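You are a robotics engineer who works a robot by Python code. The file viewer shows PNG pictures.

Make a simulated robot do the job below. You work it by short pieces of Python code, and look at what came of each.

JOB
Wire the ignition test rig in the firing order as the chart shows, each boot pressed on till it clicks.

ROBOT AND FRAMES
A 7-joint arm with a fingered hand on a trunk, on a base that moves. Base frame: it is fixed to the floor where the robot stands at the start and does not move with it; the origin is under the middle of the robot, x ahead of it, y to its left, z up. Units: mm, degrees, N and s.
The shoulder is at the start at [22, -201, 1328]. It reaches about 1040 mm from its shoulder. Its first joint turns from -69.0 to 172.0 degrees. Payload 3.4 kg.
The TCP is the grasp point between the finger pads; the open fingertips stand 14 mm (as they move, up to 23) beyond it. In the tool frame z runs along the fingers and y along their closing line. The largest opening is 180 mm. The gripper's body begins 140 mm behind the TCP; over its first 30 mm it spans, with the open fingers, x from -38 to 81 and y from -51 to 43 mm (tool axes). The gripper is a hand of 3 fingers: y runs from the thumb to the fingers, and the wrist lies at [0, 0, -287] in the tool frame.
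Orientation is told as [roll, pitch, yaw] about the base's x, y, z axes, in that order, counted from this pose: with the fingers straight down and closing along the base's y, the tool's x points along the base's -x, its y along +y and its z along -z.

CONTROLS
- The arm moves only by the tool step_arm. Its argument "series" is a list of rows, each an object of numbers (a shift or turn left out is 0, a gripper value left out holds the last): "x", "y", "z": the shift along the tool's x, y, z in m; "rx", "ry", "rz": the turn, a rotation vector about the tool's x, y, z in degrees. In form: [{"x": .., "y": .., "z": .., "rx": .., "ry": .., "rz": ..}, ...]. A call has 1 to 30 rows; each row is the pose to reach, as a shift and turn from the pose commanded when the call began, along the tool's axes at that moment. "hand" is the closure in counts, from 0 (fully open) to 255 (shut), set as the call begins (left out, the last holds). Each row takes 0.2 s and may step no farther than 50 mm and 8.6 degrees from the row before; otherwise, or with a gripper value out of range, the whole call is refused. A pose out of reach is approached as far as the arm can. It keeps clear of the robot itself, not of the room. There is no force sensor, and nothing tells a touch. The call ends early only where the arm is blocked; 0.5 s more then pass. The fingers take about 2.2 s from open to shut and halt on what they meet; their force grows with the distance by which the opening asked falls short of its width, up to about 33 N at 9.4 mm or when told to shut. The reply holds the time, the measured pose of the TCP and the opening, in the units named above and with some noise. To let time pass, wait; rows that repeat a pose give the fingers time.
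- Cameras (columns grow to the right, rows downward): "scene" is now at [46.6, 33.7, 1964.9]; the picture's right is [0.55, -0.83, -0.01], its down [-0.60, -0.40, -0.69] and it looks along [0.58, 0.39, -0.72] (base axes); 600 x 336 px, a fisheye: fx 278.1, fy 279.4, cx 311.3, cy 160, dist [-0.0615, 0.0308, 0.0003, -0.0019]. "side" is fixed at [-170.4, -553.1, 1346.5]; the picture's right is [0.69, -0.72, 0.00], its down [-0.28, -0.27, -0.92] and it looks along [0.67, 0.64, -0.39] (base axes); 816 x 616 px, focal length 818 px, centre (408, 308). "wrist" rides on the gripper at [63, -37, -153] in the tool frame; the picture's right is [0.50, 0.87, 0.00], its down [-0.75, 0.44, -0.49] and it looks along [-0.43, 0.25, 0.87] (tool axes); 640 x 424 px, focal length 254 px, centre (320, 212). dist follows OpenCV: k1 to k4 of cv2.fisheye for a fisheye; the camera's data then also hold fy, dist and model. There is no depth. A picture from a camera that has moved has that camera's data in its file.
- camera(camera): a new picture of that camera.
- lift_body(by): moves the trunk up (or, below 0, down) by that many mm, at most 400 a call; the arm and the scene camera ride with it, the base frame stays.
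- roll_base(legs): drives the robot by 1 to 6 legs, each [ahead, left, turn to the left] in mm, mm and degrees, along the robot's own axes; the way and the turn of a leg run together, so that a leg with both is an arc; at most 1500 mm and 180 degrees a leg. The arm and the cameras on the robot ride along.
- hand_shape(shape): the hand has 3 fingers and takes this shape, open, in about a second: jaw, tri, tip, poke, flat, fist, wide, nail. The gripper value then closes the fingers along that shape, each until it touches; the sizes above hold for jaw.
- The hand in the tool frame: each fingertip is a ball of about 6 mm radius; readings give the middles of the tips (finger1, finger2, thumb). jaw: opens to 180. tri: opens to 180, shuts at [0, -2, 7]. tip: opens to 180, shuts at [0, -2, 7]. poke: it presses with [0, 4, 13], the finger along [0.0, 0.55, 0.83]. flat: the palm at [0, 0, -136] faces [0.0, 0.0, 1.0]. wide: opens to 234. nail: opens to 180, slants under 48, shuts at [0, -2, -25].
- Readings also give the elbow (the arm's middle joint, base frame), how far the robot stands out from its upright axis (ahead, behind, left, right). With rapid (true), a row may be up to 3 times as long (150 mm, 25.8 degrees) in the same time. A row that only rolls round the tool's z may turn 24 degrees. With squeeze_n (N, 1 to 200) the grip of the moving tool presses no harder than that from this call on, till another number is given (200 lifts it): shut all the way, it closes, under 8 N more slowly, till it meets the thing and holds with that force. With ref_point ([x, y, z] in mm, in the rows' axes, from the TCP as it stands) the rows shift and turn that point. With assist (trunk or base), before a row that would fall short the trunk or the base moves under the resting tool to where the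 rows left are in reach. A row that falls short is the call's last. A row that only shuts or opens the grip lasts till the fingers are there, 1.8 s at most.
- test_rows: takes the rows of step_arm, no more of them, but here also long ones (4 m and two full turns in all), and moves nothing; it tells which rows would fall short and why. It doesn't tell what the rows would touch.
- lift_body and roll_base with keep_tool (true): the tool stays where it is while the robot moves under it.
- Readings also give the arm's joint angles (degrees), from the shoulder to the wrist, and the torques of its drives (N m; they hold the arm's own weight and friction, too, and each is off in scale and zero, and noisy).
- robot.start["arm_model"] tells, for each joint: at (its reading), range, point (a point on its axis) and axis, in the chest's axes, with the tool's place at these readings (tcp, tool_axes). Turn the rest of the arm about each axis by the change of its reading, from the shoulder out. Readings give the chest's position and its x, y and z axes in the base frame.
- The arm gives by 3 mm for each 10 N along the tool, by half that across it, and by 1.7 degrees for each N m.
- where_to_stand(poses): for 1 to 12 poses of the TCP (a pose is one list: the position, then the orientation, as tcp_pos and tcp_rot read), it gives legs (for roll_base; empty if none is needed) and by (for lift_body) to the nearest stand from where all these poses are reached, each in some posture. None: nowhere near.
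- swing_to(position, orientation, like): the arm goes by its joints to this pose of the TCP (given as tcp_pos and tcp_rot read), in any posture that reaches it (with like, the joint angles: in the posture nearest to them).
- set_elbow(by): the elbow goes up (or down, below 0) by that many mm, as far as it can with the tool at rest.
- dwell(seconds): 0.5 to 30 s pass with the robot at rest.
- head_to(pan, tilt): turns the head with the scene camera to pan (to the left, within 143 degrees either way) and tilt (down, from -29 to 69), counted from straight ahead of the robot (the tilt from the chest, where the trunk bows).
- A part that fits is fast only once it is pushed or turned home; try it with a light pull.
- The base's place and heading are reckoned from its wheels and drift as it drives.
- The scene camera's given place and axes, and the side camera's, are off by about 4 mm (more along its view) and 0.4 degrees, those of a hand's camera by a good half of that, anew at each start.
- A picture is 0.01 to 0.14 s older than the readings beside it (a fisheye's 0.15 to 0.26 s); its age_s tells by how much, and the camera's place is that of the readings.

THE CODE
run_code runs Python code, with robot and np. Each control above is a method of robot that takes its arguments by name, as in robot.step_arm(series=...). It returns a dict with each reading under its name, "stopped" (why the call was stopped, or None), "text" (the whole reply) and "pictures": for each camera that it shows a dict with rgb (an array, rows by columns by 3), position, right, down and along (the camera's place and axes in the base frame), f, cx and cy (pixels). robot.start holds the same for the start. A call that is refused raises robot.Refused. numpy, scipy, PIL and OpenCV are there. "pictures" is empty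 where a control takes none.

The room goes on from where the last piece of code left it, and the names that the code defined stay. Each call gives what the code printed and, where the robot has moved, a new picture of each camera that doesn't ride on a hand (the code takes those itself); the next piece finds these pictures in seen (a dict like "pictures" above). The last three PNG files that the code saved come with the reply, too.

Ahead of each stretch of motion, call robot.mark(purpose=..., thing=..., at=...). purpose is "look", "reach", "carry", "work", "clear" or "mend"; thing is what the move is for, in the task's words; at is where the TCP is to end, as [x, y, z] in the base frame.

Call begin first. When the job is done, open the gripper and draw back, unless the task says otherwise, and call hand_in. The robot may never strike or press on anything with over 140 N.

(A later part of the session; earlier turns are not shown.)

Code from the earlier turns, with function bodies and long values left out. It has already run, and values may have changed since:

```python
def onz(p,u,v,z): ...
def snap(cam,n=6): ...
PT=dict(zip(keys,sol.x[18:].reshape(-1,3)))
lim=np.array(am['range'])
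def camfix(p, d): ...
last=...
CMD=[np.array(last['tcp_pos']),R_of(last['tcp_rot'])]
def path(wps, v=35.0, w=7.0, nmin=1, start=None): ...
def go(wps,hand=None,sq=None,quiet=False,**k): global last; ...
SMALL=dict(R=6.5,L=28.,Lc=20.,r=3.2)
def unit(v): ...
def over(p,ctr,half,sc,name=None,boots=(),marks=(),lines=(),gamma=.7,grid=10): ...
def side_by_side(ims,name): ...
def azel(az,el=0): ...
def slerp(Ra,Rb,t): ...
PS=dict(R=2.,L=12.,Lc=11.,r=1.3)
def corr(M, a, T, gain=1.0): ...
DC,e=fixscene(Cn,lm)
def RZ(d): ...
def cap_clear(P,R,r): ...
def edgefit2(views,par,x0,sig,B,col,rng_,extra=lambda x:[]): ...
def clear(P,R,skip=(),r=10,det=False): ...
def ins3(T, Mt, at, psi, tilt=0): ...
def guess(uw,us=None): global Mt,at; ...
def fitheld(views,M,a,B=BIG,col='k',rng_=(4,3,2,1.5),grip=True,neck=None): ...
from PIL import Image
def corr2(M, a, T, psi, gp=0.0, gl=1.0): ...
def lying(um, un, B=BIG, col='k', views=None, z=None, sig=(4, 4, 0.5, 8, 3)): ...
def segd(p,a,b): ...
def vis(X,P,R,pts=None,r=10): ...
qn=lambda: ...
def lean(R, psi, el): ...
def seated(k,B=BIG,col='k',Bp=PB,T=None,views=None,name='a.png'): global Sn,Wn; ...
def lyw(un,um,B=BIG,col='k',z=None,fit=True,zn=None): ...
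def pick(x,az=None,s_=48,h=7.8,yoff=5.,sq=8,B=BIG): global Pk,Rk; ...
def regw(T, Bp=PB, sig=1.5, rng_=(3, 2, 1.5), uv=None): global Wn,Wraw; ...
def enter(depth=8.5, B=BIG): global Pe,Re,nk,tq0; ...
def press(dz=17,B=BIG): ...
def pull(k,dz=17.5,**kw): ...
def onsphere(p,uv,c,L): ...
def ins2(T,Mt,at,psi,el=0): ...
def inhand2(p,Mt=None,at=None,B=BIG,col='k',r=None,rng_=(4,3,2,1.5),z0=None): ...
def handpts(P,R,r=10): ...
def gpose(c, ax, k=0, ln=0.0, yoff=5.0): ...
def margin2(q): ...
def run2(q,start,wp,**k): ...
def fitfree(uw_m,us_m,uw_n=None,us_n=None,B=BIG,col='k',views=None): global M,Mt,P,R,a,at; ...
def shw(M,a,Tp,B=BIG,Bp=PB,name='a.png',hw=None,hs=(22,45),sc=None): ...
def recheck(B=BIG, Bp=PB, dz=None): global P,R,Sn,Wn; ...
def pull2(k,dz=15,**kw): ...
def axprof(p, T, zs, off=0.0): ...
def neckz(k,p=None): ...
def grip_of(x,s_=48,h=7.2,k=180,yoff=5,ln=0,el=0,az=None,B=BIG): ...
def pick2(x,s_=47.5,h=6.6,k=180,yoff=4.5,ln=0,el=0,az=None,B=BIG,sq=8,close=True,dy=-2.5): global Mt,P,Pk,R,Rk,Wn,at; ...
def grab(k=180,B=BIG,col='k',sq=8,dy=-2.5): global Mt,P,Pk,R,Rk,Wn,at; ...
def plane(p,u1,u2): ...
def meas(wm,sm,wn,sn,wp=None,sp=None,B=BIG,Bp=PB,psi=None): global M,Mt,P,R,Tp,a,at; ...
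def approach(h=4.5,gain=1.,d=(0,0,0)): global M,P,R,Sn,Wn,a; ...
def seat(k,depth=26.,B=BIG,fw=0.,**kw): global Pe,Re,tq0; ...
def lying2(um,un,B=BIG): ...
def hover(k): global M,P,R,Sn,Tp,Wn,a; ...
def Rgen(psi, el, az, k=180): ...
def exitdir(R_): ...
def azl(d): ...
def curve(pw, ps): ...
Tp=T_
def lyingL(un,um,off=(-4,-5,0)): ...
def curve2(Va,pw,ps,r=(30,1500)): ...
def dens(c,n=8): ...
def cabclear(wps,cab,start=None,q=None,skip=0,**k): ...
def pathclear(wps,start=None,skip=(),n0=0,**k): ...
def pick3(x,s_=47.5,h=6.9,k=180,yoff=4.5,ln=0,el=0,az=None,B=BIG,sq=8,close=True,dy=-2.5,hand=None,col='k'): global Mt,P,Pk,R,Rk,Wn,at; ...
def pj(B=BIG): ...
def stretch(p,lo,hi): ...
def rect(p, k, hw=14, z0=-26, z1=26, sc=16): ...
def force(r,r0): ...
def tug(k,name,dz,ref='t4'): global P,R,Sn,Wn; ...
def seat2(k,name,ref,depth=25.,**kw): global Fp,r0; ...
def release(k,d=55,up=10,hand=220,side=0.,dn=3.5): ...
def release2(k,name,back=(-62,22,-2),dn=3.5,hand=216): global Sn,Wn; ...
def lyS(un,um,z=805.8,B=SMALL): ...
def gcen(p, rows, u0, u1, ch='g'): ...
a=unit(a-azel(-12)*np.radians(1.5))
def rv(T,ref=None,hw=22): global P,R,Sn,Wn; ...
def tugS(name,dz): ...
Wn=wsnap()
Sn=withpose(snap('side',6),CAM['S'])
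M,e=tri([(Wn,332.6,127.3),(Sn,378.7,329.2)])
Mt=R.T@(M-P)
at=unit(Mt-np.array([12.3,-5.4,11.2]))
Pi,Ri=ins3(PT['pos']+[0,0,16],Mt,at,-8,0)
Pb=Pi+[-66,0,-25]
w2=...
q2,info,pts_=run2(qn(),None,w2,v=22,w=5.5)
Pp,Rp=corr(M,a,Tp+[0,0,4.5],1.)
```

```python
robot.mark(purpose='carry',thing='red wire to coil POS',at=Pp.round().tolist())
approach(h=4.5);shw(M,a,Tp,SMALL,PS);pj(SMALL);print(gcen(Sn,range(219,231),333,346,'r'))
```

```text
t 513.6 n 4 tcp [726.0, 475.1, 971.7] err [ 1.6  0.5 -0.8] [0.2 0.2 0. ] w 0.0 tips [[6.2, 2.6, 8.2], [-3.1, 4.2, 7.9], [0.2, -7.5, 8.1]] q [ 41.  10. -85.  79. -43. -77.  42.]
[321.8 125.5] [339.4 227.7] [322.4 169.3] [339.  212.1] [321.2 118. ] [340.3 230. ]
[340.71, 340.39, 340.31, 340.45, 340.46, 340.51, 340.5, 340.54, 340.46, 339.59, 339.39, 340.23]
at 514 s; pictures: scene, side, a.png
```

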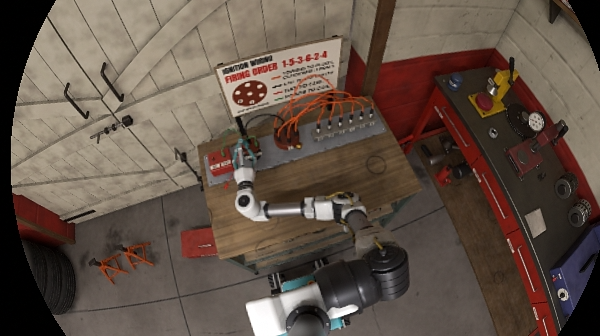

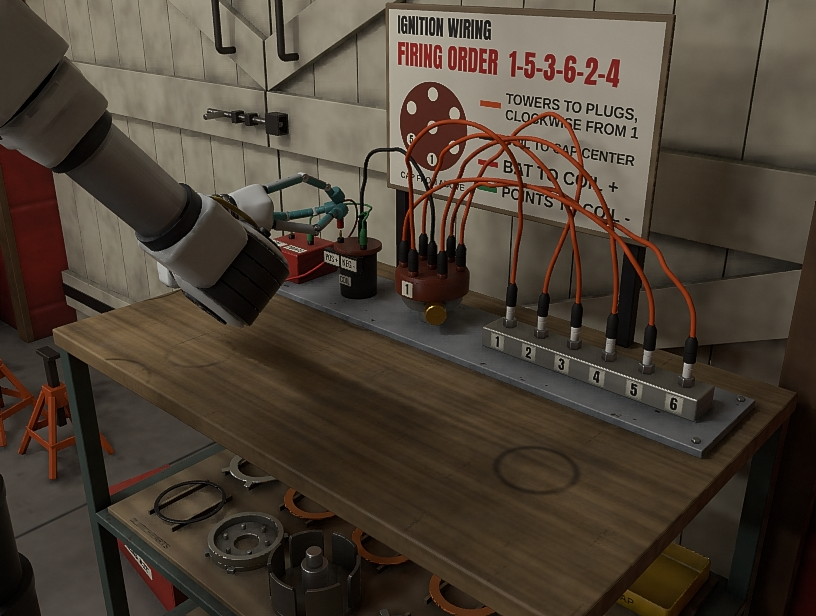

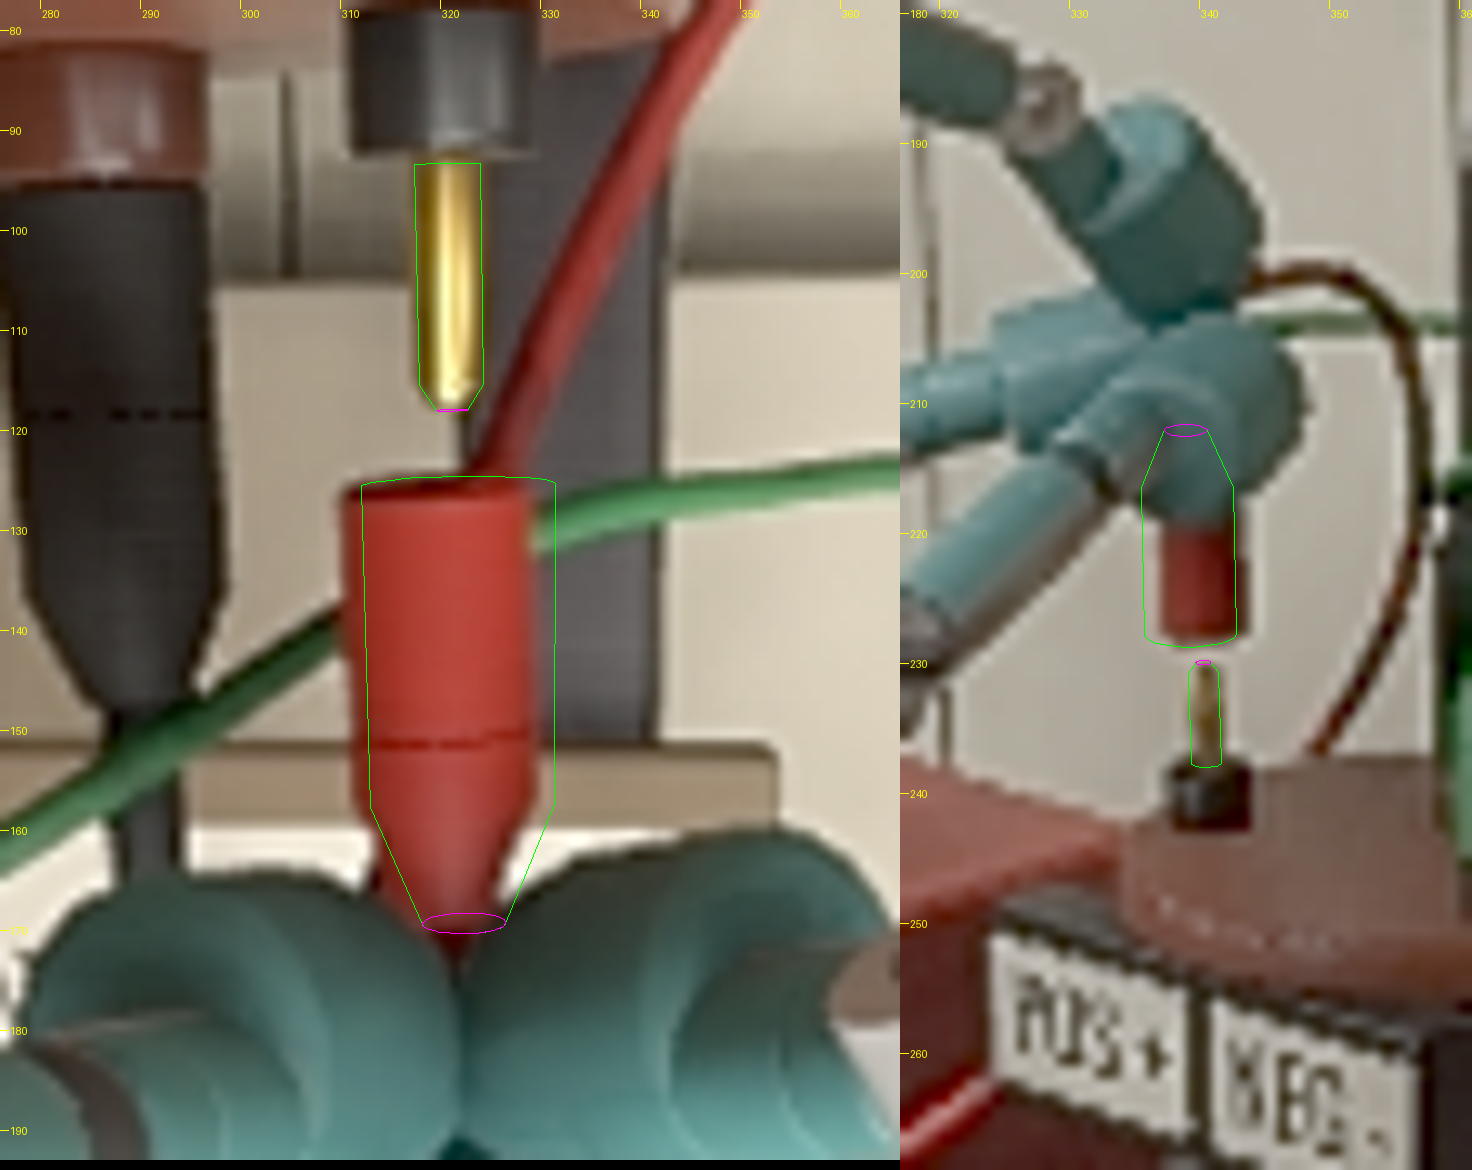

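```python
meas((319.3,125.9),(340.55,227.6),(321.3,169.5),(340.1,212),(321.2,118.1),(340.4,230.1),SMALL,PS)
r0=last;Pe,Re=CMD[0].copy(),CMD[1].copy();d=Tp-M;h=-d[2];d[2]=0;print(d,h)
robot.mark(purpose='work',thing='press the red boot onto coil POS',at=(Pe+d+[0,0,-h-16]).round().tolist())
nk=a*28*[1,1,0]
go([(Pe+d+[0,0,-max(h-2,.5)],Re),(Pe+d+[0,0,-h-2],Re),(Pe+d+nk*.7+[0,0,-h-11],Re)],v=3.5,nmin=5)
rv(Tp)
```

```text
mouth-post [-0.5 -1.2  4.7] post [737.7 473.1 925.1] res [array([0., 0.]), array([0., 0.])] [array([-0.1, -0.2]), array([-0. , -0.1])] 
lean along/left [-1.2 -1.5] tool mouth [ 34.4 -21.7  17.7] neck [10.9 -6.7 15.2]
[0.5 1.2 0. ] 4.735773638948672
t 515.2 n 6 tcp [725.3, 474.6, 957.7] err [ 0.9 -0.7  0.9] [-0.  -0.1  0.1] w 0.0 tips [[6.2, 2.6, 8.2], [-2.7, 4.8, 7.7], [-0.3, -6.2, 7.3]] q [ 40.  10. -85.  77. -45. -76.  44.]
actual-cmd [-0.4 -1.7  1.5] force [ 0.7  0.1 -4.5]
at 515 s; pictures: scene, side, a.png
```

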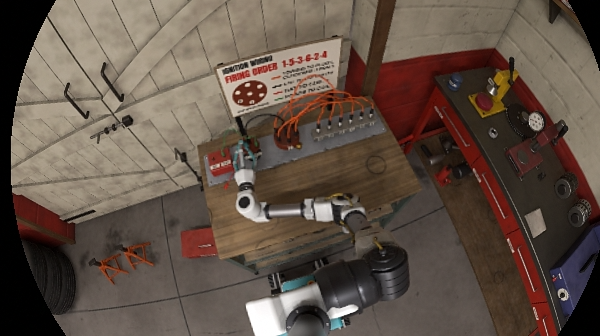

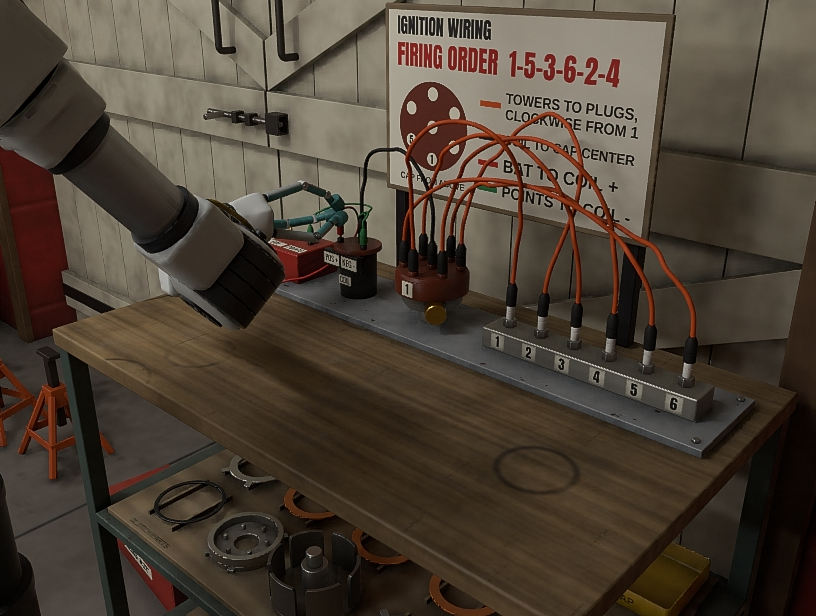

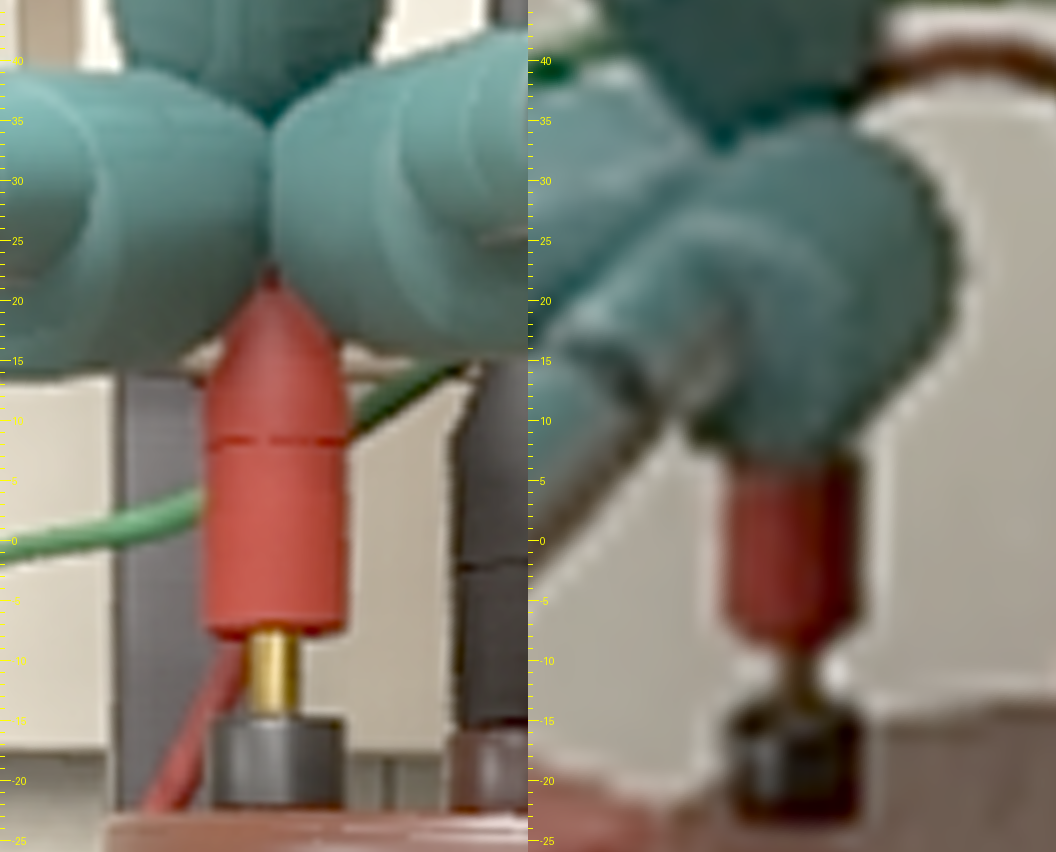

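```python
go([(CMD[0]+[0.3,0,-9],Re)],v=4,nmin=3);rv(Tp)
```

```text
t 516.4 n 4 tcp [725.6, 474.3, 954.4] err [ 0.9 -1.   6.6] [ 0.1 -0.4 -0. ] w 0.0 tips [[5.3, 3.7, 8.7], [-4.6, 5.9, 8.6], [-0.3, -4.2, 7.6]] q [ 40.  10. -86.  76. -45. -76.  45.]
actual-cmd [ 1.  -1.1  6. ] force [ 0.3  1.  -9.9]
at 517 s; pictures: scene, side, a.png
```

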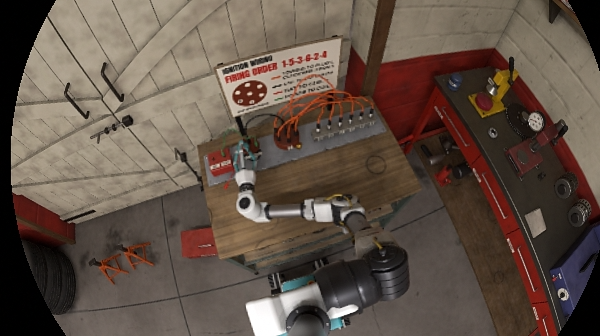

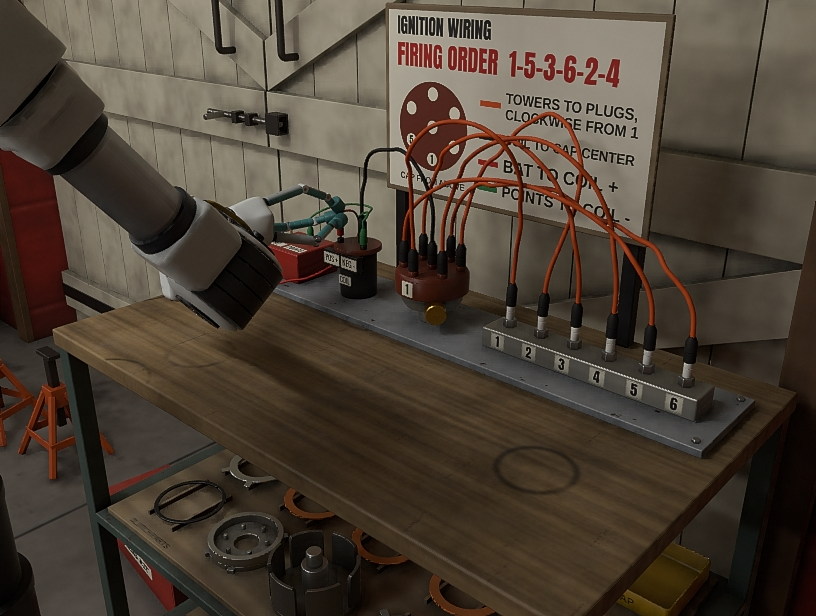

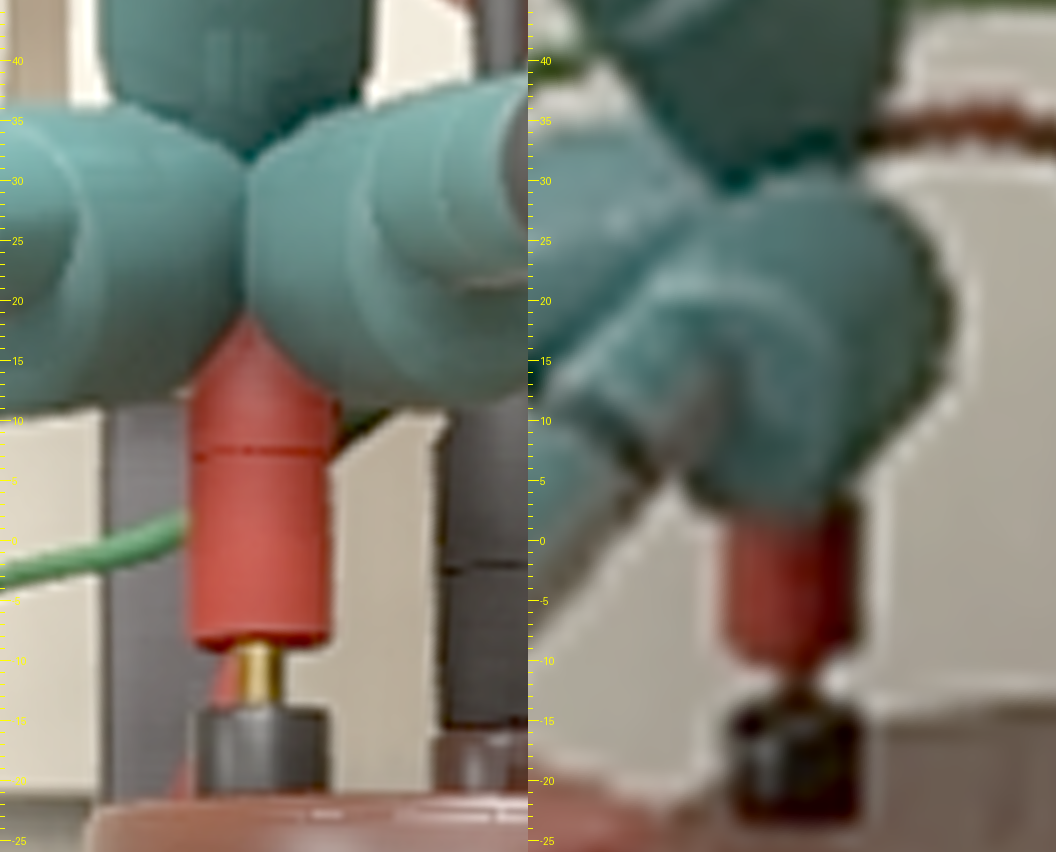

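```python
go([(CMD[0]+[-0.5,0,-8],Re)],v=4,nmin=3);rv(Tp)
```

```text
t 517.6 n 4 tcp [724.9, 475.0, 948.1] err [ 0.7 -0.3  8.3] [ 0.  -0.6  0.1] w 0.0 tips [[3.6, 5.6, 8.0], [-4.6, 5.9, 8.6], [-0.1, -2.8, 7.5]] q [ 40.   9. -86.  74. -46. -76.  46.]
actual-cmd [ 1.1 -1.9  7.9] force [ -0.4   2.3 -12.9]
at 518 s; pictures: scene, side, a.png
```

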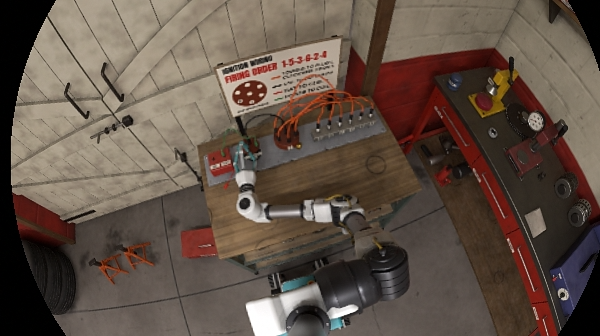

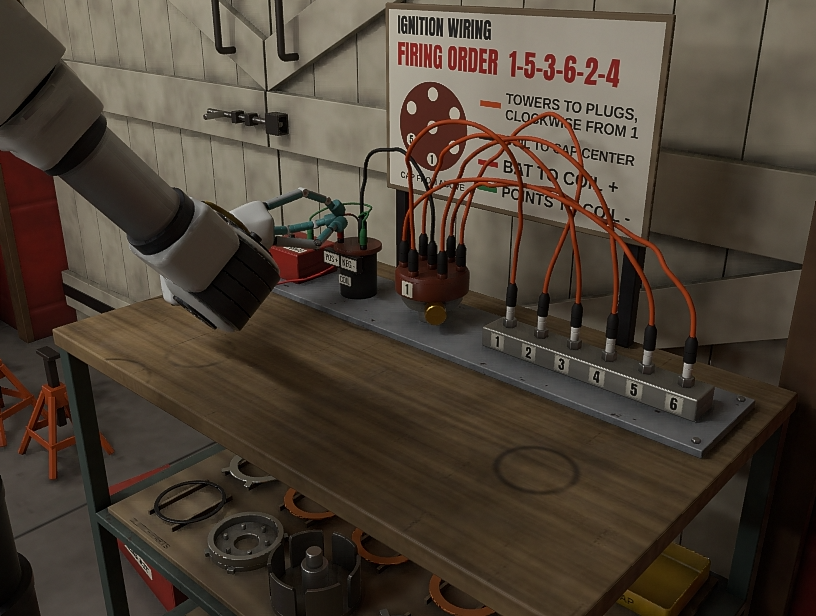

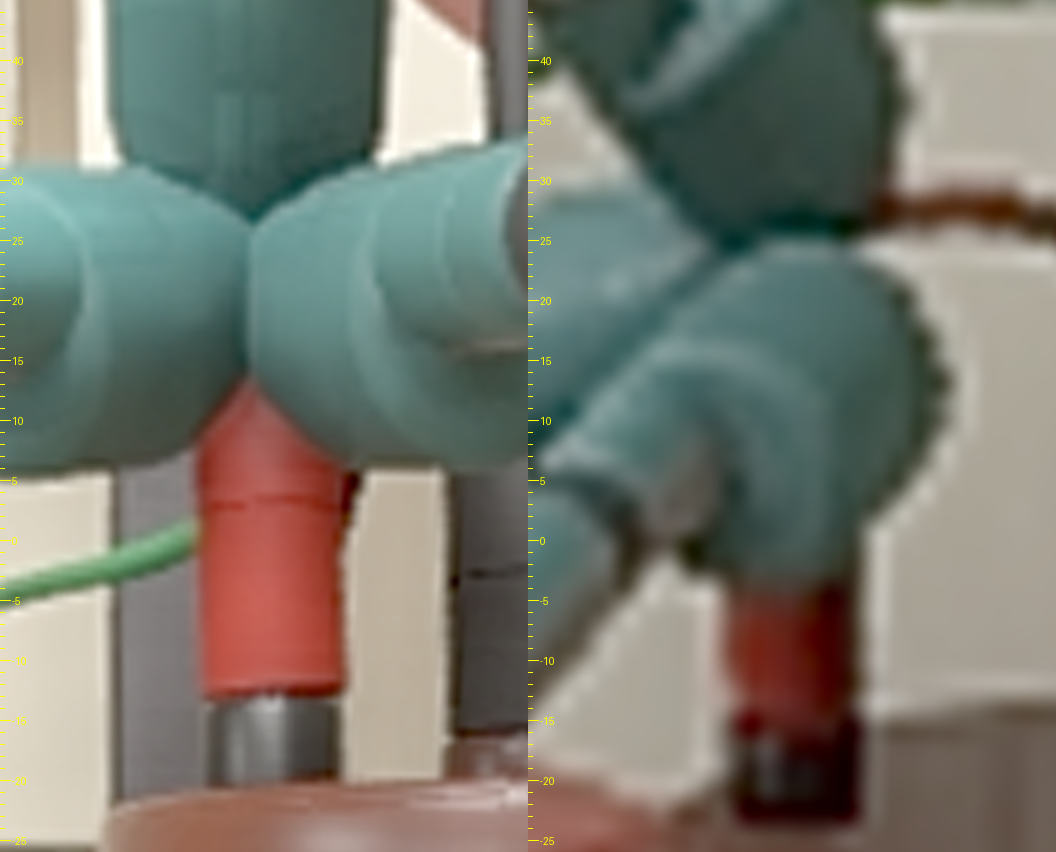

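```python
tugS('coil POS',17)
```

```text
t 519.1 n 4 tcp [724.9, 473.1, 954.1] err [ 0.7 -2.2 -2.7] [0.  0.5 0. ] w 0.0 tips [[3.7, 4.1, 8.2], [-4.9, 3.5, 7.5], [-0.3, -5.4, 7.6]] q [ 41.  10. -86.  77. -44. -77.  44.]
actual-cmd [ 0.  -1.7 -1.9] force [-0.8 -0.8  5.5]
at 519 s; pictures: scene, side, a.png
```

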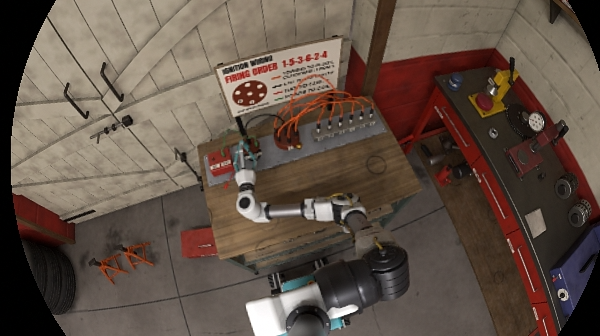

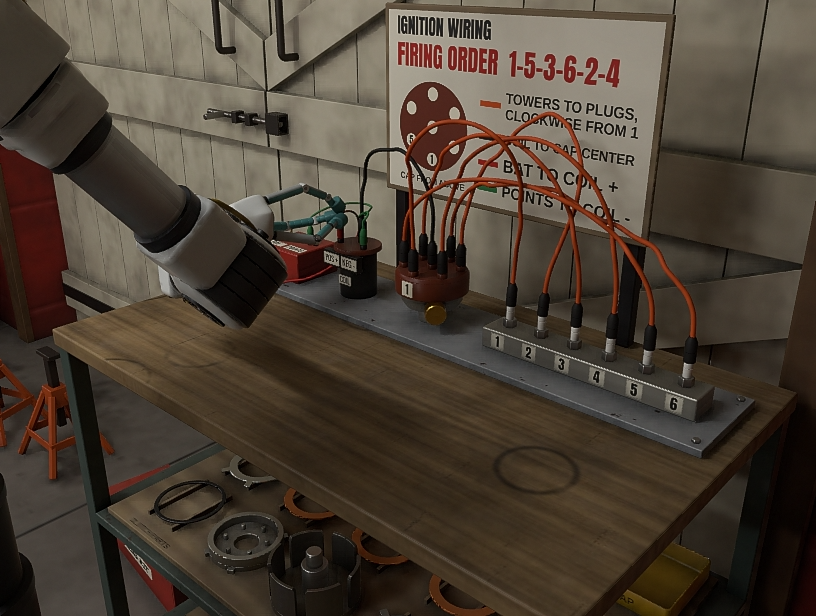

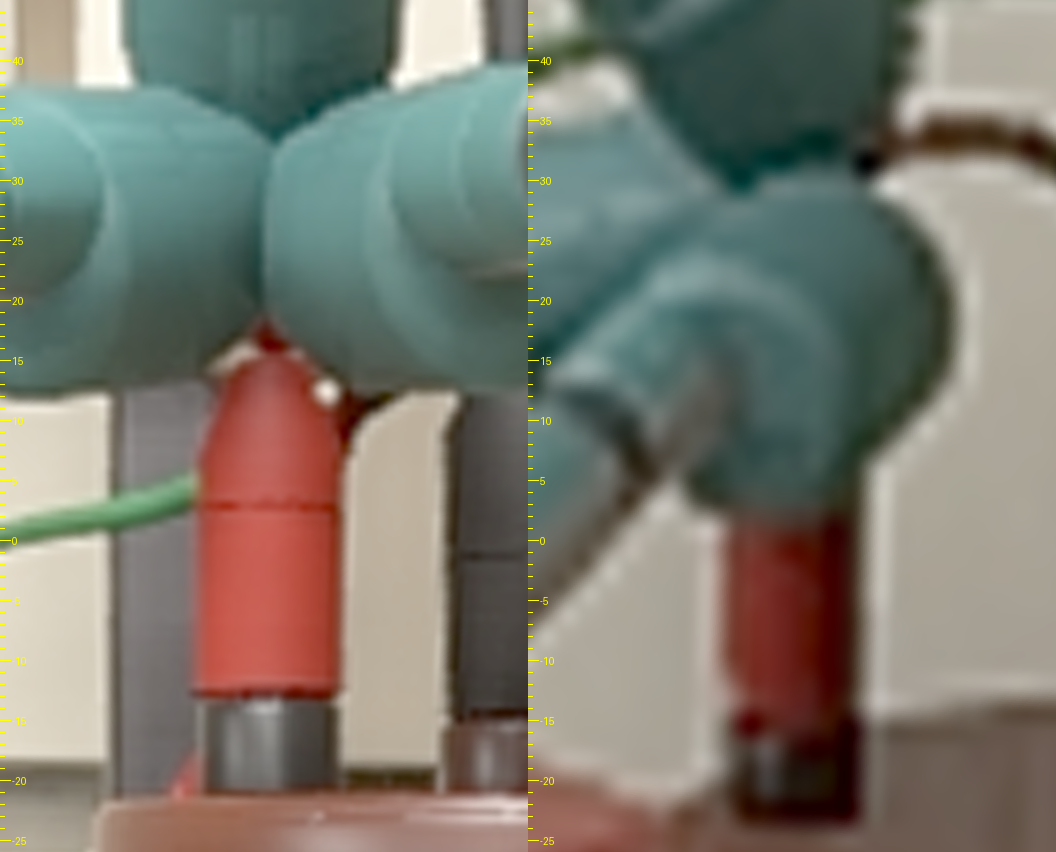

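```python
PT['pos']=Tp.copy()
release2('pos','coil POS',back=(-66,10,6),dn=4,hand=224)
side_by_side([rect(Wn,'pos',16,-26,45,12),rect(Wn,'neg',16,-26,45,12),rect(Sn,'pos',16,-26,45,12),rect(Sn,'neg',16,-26,45,12)],'a.png')
Image.fromarray((255*(Wn['rgb']/255.)**.7).astype(np.uint8)).resize((1280,848),Image.BICUBIC).save('b.png')
Cn=camfix(snap('scene',12),DC);over(Cn,[680,540,850],(42,40),14,'c.png')
```

```text
t 521.1 n 4 tcp [723.1, 474.9, 952.3] err [-1.1 -0.4 -0.5] [0.1 0.2 0. ] w 21.9 tips [[15.0, 9.3, 6.7], [-14.4, 8.8, 6.9], [0.2, -18.3, 7.9]] q [ 41.  10. -86.  77. -44. -76.  45.]
t 522.6 n 5 tcp [658.4, 485.4, 957.8] err [ 0.2  0.1 -1. ] [-0.   0.2  0.1] w 21.9 tips [[15.0, 9.3, 6.7], [-14.4, 8.8, 6.9], [0.2, -18.3, 7.9]] q [ 37.  11. -88.  86. -47. -84.  41.]
at 523 s; pictures: scene, side, a.png, b.png, c.png
```

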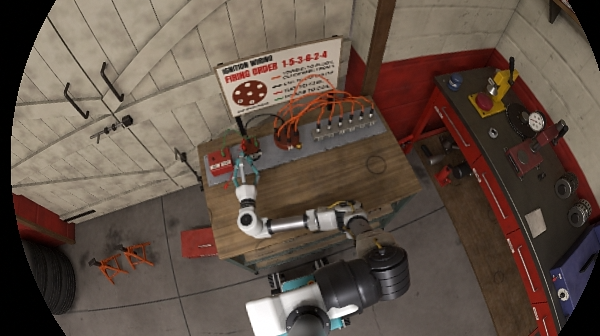

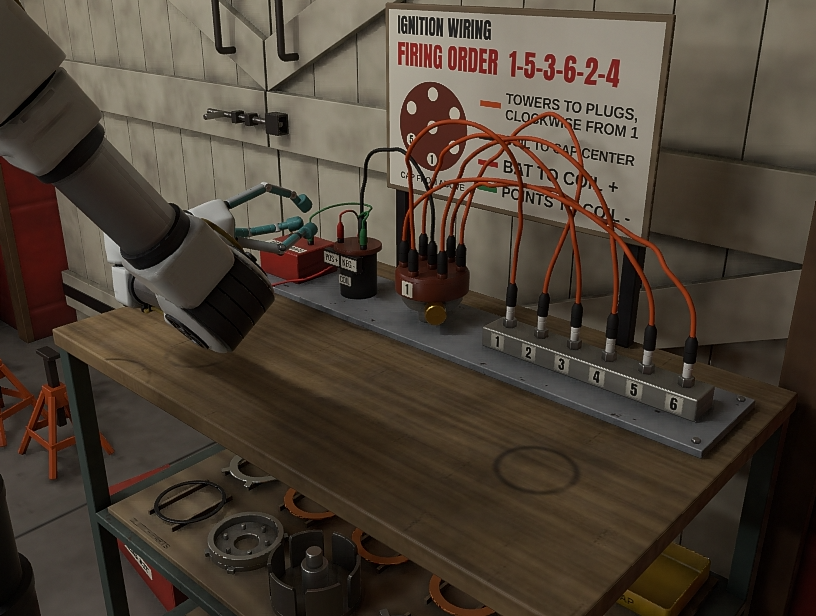

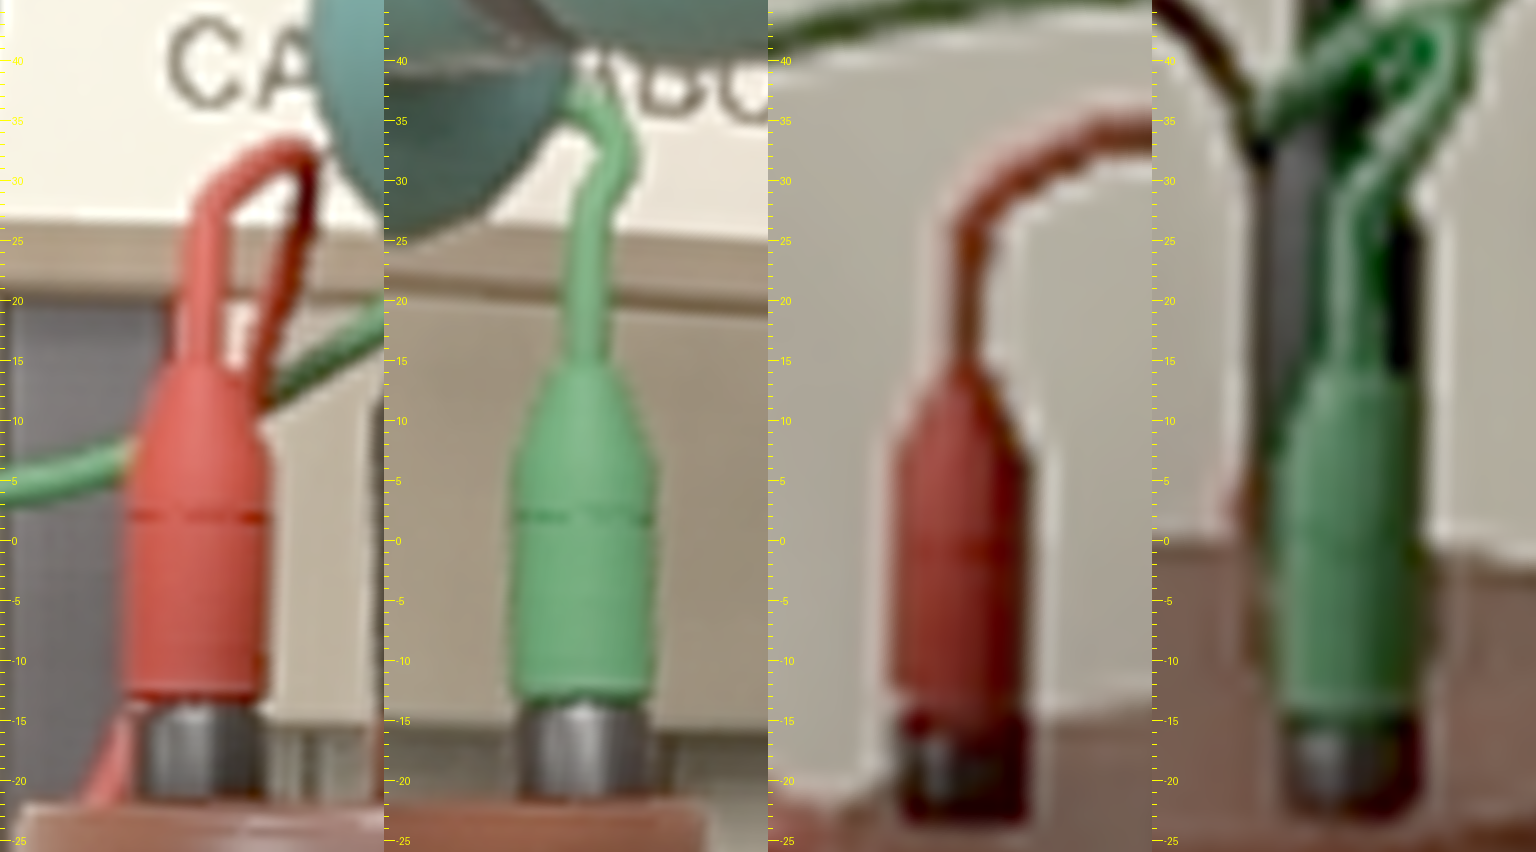

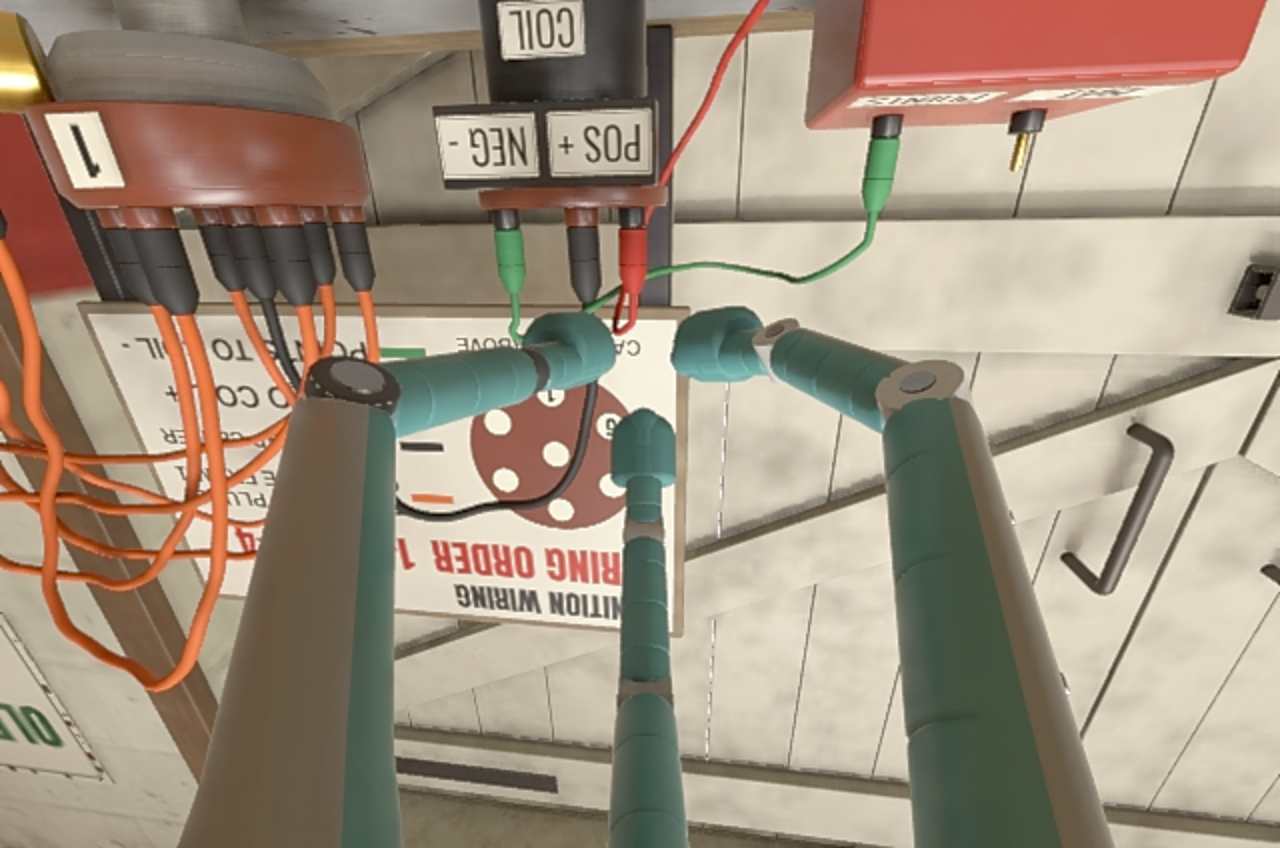

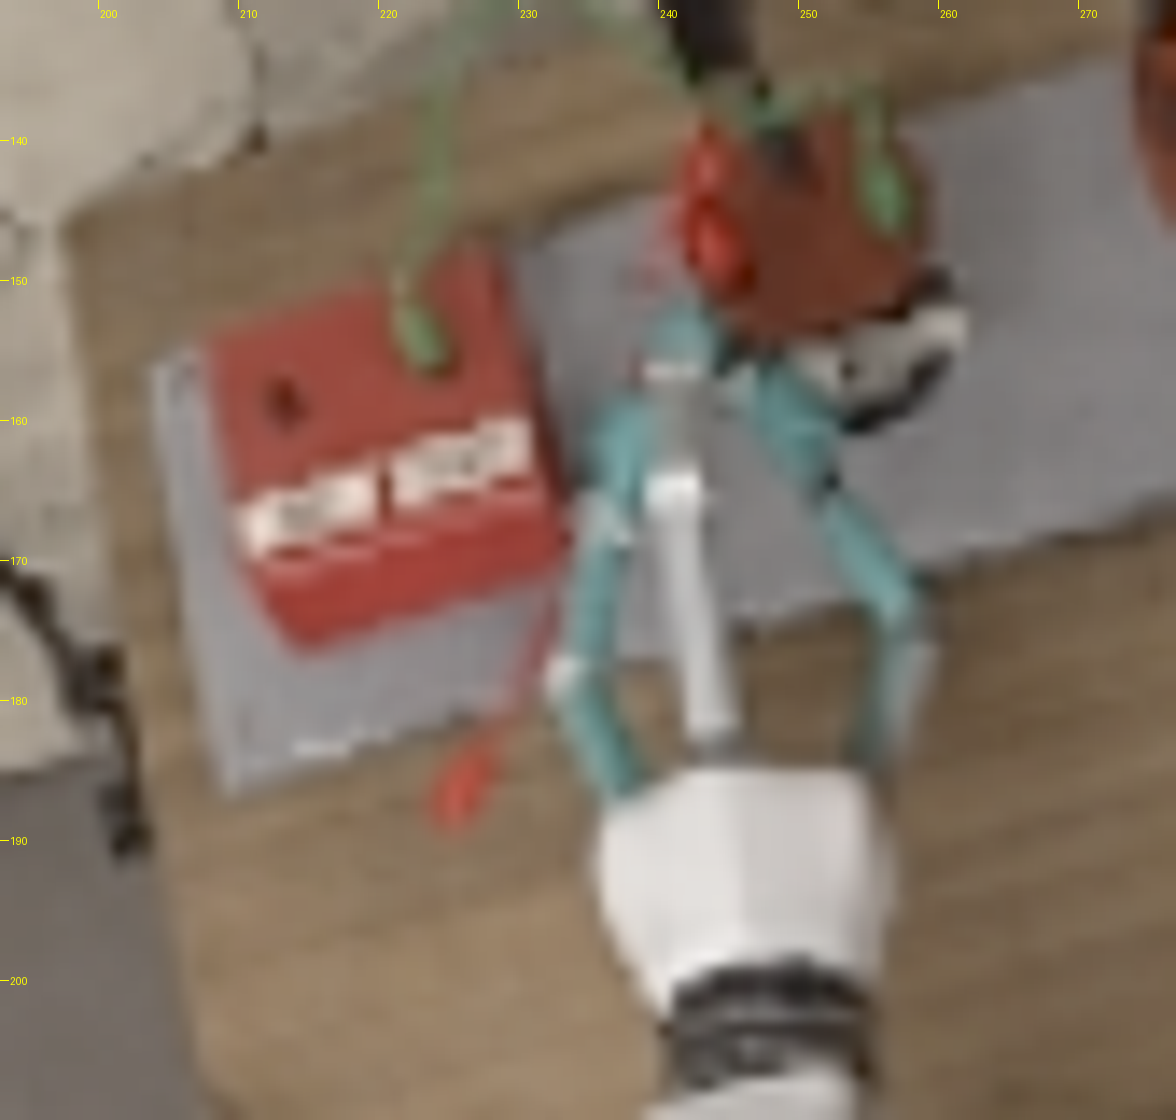

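```python
print(onz(Cn,227.8,182.8,806),onz(Cn,224.7,188.8,805.6),onz(Cn,226.1,186,805.6))
print([onz(Cn,*u,811.6).round(1) for u in [(209,186.7),(220,183.3),(228,180.8),(247,175.2)]])
for u in [(228.7,181.3),(230.5,177),(232,173.5)]: print([onz(Cn,*u,z).round(0) for z in (808,816,824)])
over(Cn,[650,590,810],(18,16),34,'a.png',grid=5)
over(Sn,[690,540,830],(45,32),16,'b.png',gamma=.55)
```

```text
[651.6 596.7 806. ] [626.6 617.2 805.6] [638.4 607.9 805.6]
[array([656.6, 690.1, 811.6]), array([657.6, 633.3, 811.6]), array([658.4, 592.8, 811.6]), array([658.7, 498.6, 811.6])]
[array([657., 591., 808.]), array([653., 589., 816.]), array([649., 588., 824.])]
[array([676., 578., 808.]), array([671., 577., 816.]), array([667., 575., 824.])]
[array([691., 567., 808.]), array([687., 566., 816.]), array([682., 565., 824.])]
at 523 s; pictures: a.png, b.png
```

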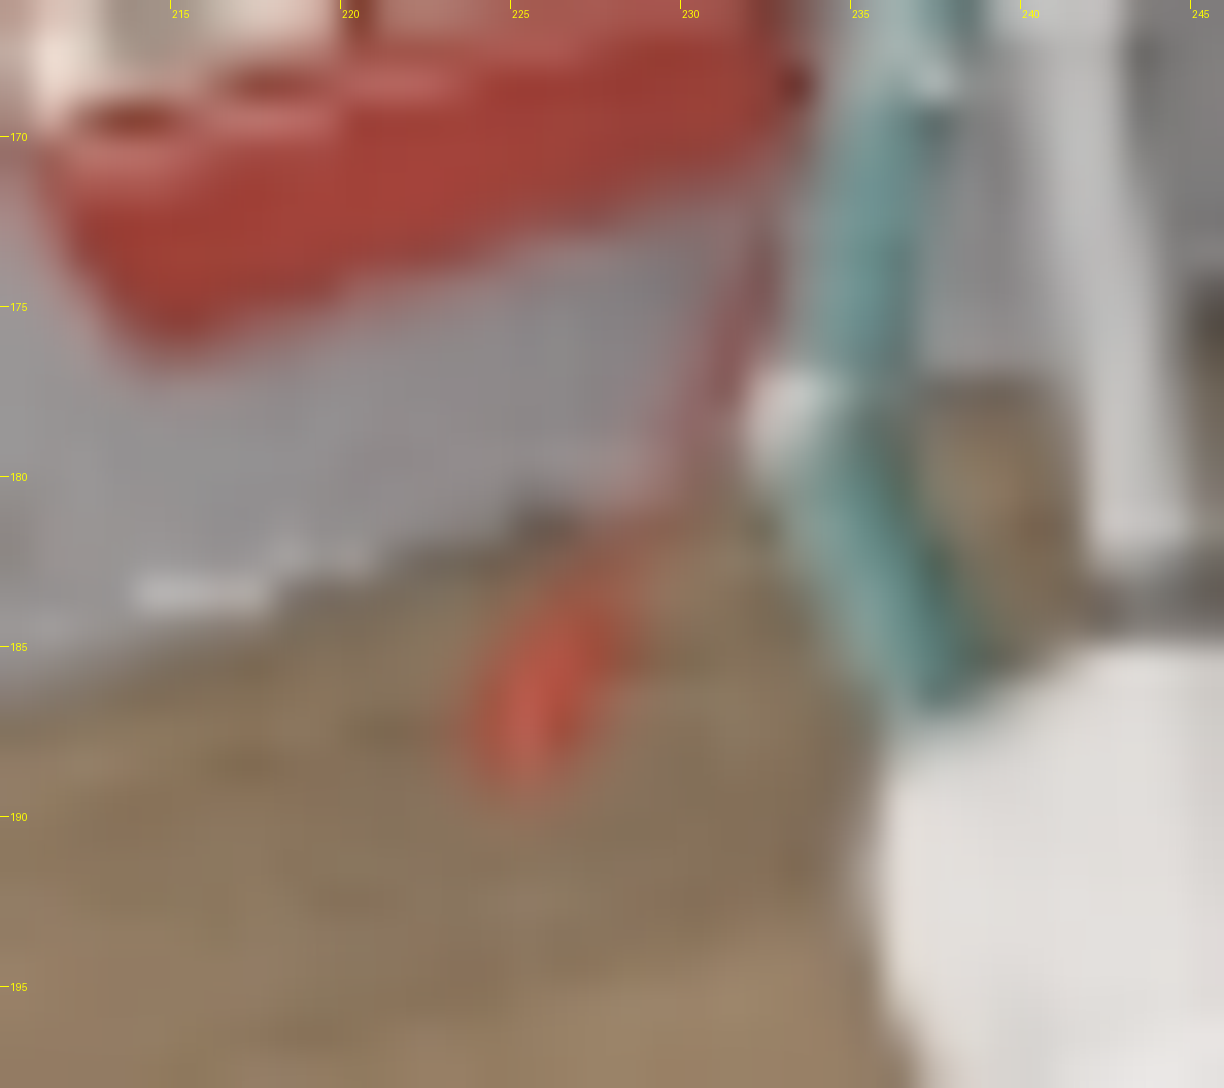

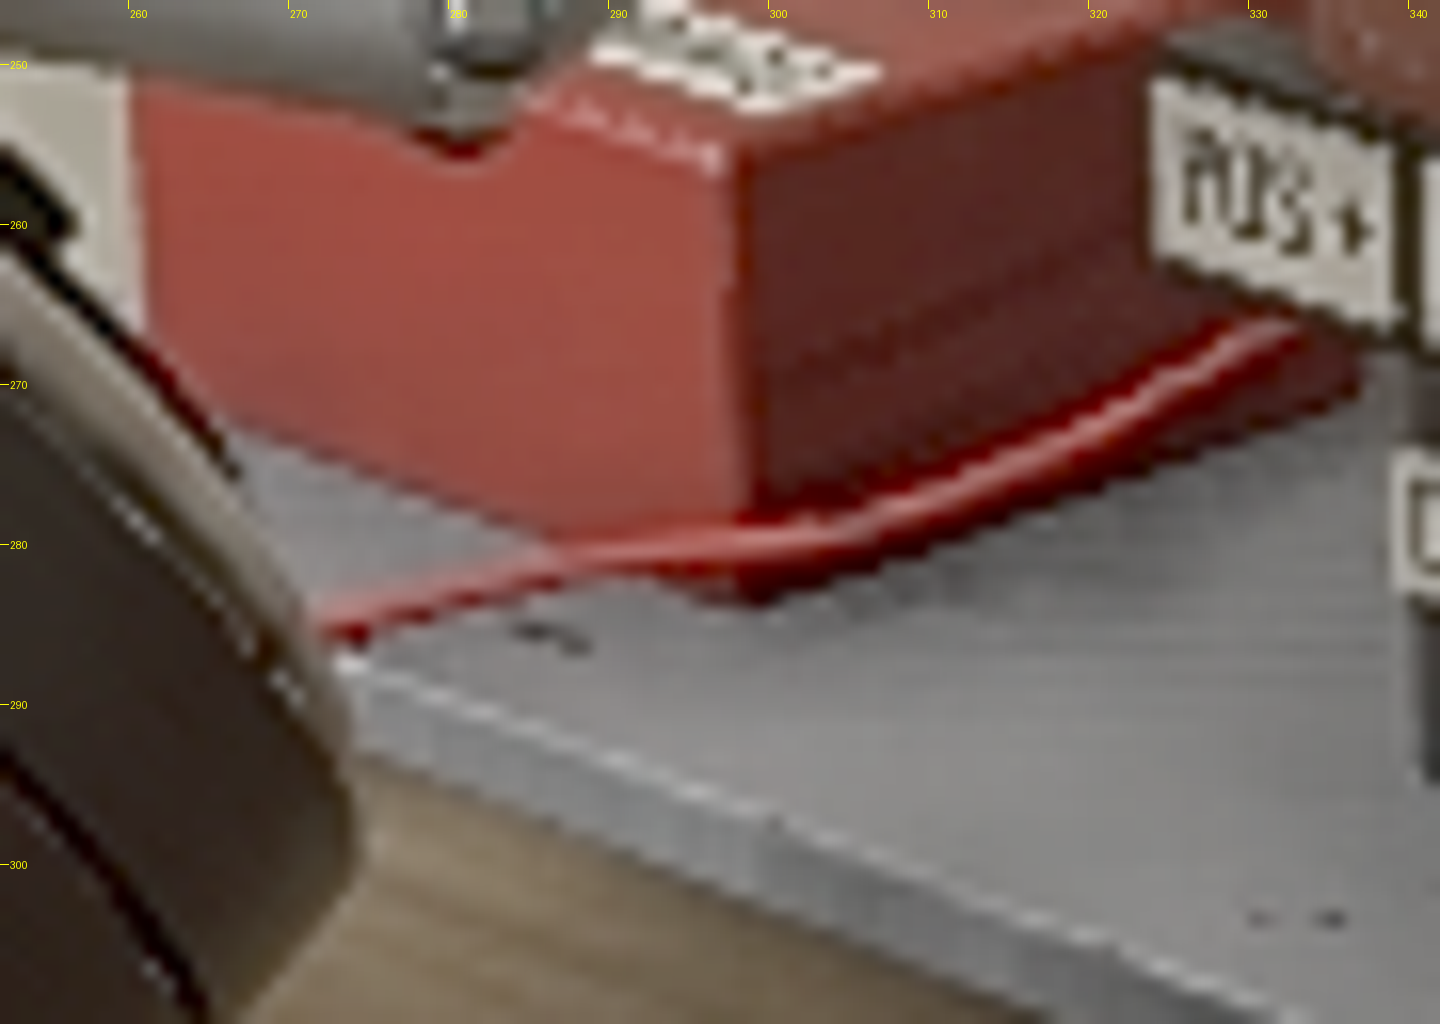

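```python
print(onz(Sn,298.7,283.7,811.6),onz(Sn,266,272.3,811.6),onz(Sn,337,270.5,811.6))
R1=curve2(Cn,[(229.3,180.5),(230.8,177),(232,173.5)],[(268,286.2),(272,285),(287,281),(304,279.3),(318,273.5),(333,266)],r=(1000,1700));print(R1)
c=np.array([661.5,589,815.5])
def gp2(c,az,el,ln,yoff=3.5): return gpose(c,azel(az,el),180,ln,yoff)
for el,ln in [(-10,-10),(-12,-15),(-15,-18),(-18,-20),(-12,-25)]:
    Pq,Rq=gp2(c,140,el,ln)
    Rm=lean(slerp(CMD[1],Rq,.55),0,42);w3=[((612,535,915),Rm),(Pq-Rq[:,2]*30,Rq)]
    q3,info,pts_=run2(qn(),None,w3,v=30,w=6)
    print(el,ln,Rq[:,2].round(2),q3.round(),info,clear(Pq,Rq),clear(Pq,Rq,r=14),[ (Pq+Rq@t).round(1) for t in np.array([[6.3,4.5,7.5],[-7,4.5,8],[0,-7.2,8]])],vis(c+[-20,18,-8],Pq-Rq[:,2]*30,Rq,pts_),min(pathclear(w3,v=30,w=6),key=lambda a:a[1]))
```

```text
[706.5 556.8 811.6] [702.1 648.3 811.6] [802.1 558.6 811.6]
[[657.8 586.3 811.9]
 [670.6 575.  816.7]
 [684.5 565.3 820.3]]
-10 -10 [ 0.2  0.  -1. ] [ 48. -12. -59.  65.  23. -91.   8.] {'mg': 11, 'mx': 10, 'err': 0.0, 'q6': 84, 'ez': 1010, 'tot': 234} [('box', -3.8), ('plate', 0.7), ('table', 8.9)] [('box', -5.6), ('plate', 1.6), ('table', 8.2)] [array([661.7, 599.2, 815.4]), array([671.9, 590.8, 817.2]), array([659.5, 586.2, 814. ])] (np.float64(29.0), 81) ('box', 10.8)
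-12 -15 [ 0.3  0.1 -0.9] [ 44.  -8. -61.  73.  20. -88.  10.] {'mg': 15, 'mx': 8, 'err': 0.0, 'q6': 84, 'ez': 1010, 'tot': 211} [('box', 1.4), ('plate', 1.6), ('table', 8.3)] [('box', -1.4), ('plate', 2.9), ('table', 7.3)] [array([661.5, 599.2, 815.8]), array([671.7, 590.9, 818.1]), array([659.6, 586.2, 813.7])] (np.float64(26.8), 55) ('box', 16.1)
-15 -18 [ 0.4  0.1 -0.9] [ 42.  -6. -63.  77.  16. -87.  11.] {'mg': 17, 'mx': 7, 'err': 0.0, 'q6': 84, 'ez': 1010, 'tot': 196} [('plate', 2.5), ('box', 5.3), ('table', 8.1)] [('box', 2.4), ('plate', 4.0), ('table', 6.9)] [array([661.4, 599.2, 815.9]), array([671.4, 591. , 818.9]), array([659.8, 586.2, 813.6])] (np.float64(24.8), 43) ('box', 20.8)
-18 -20 [ 0.4  0.1 -0.9] [ 41.  -5. -65.  79.  12. -85.  13.] {'mg': 18, 'mx': 7, 'err': 0.0, 'q6': 84, 'ez': 1011, 'tot': 185} [('plate', 3.0), ('table', 7.9), ('box', 8.3)] [('plate', 4.2), ('box', 5.2), ('table', 6.6)] [array([661.3, 599.2, 815.8]), array([671.2, 591.1, 819.5]), array([660. , 586.2, 813.5])] (np.float64(22.7), 37) ('box', 24.8)
-12 -25 [ 0.4  0.2 -0.9] [ 39.  -1. -62.  84.  17. -80.  11.] {'mg': 22, 'mx': 7, 'err': 0.0, 'q6': 80, 'ez': 1009, 'tot': 186} [('plate', 3.0), ('box', 6.9), ('table', 7.3)] [('box', 3.8), ('plate', 4.5), ('table', 5.6)] [array([661.1, 599. , 817.1]), array([671.2, 590.8, 819.5]), array([660. , 586.4, 813.2])] (np.float64(20.8), 16) ('box', 22.5)
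at 523 s; pictures: none, as the robot has not moved
```

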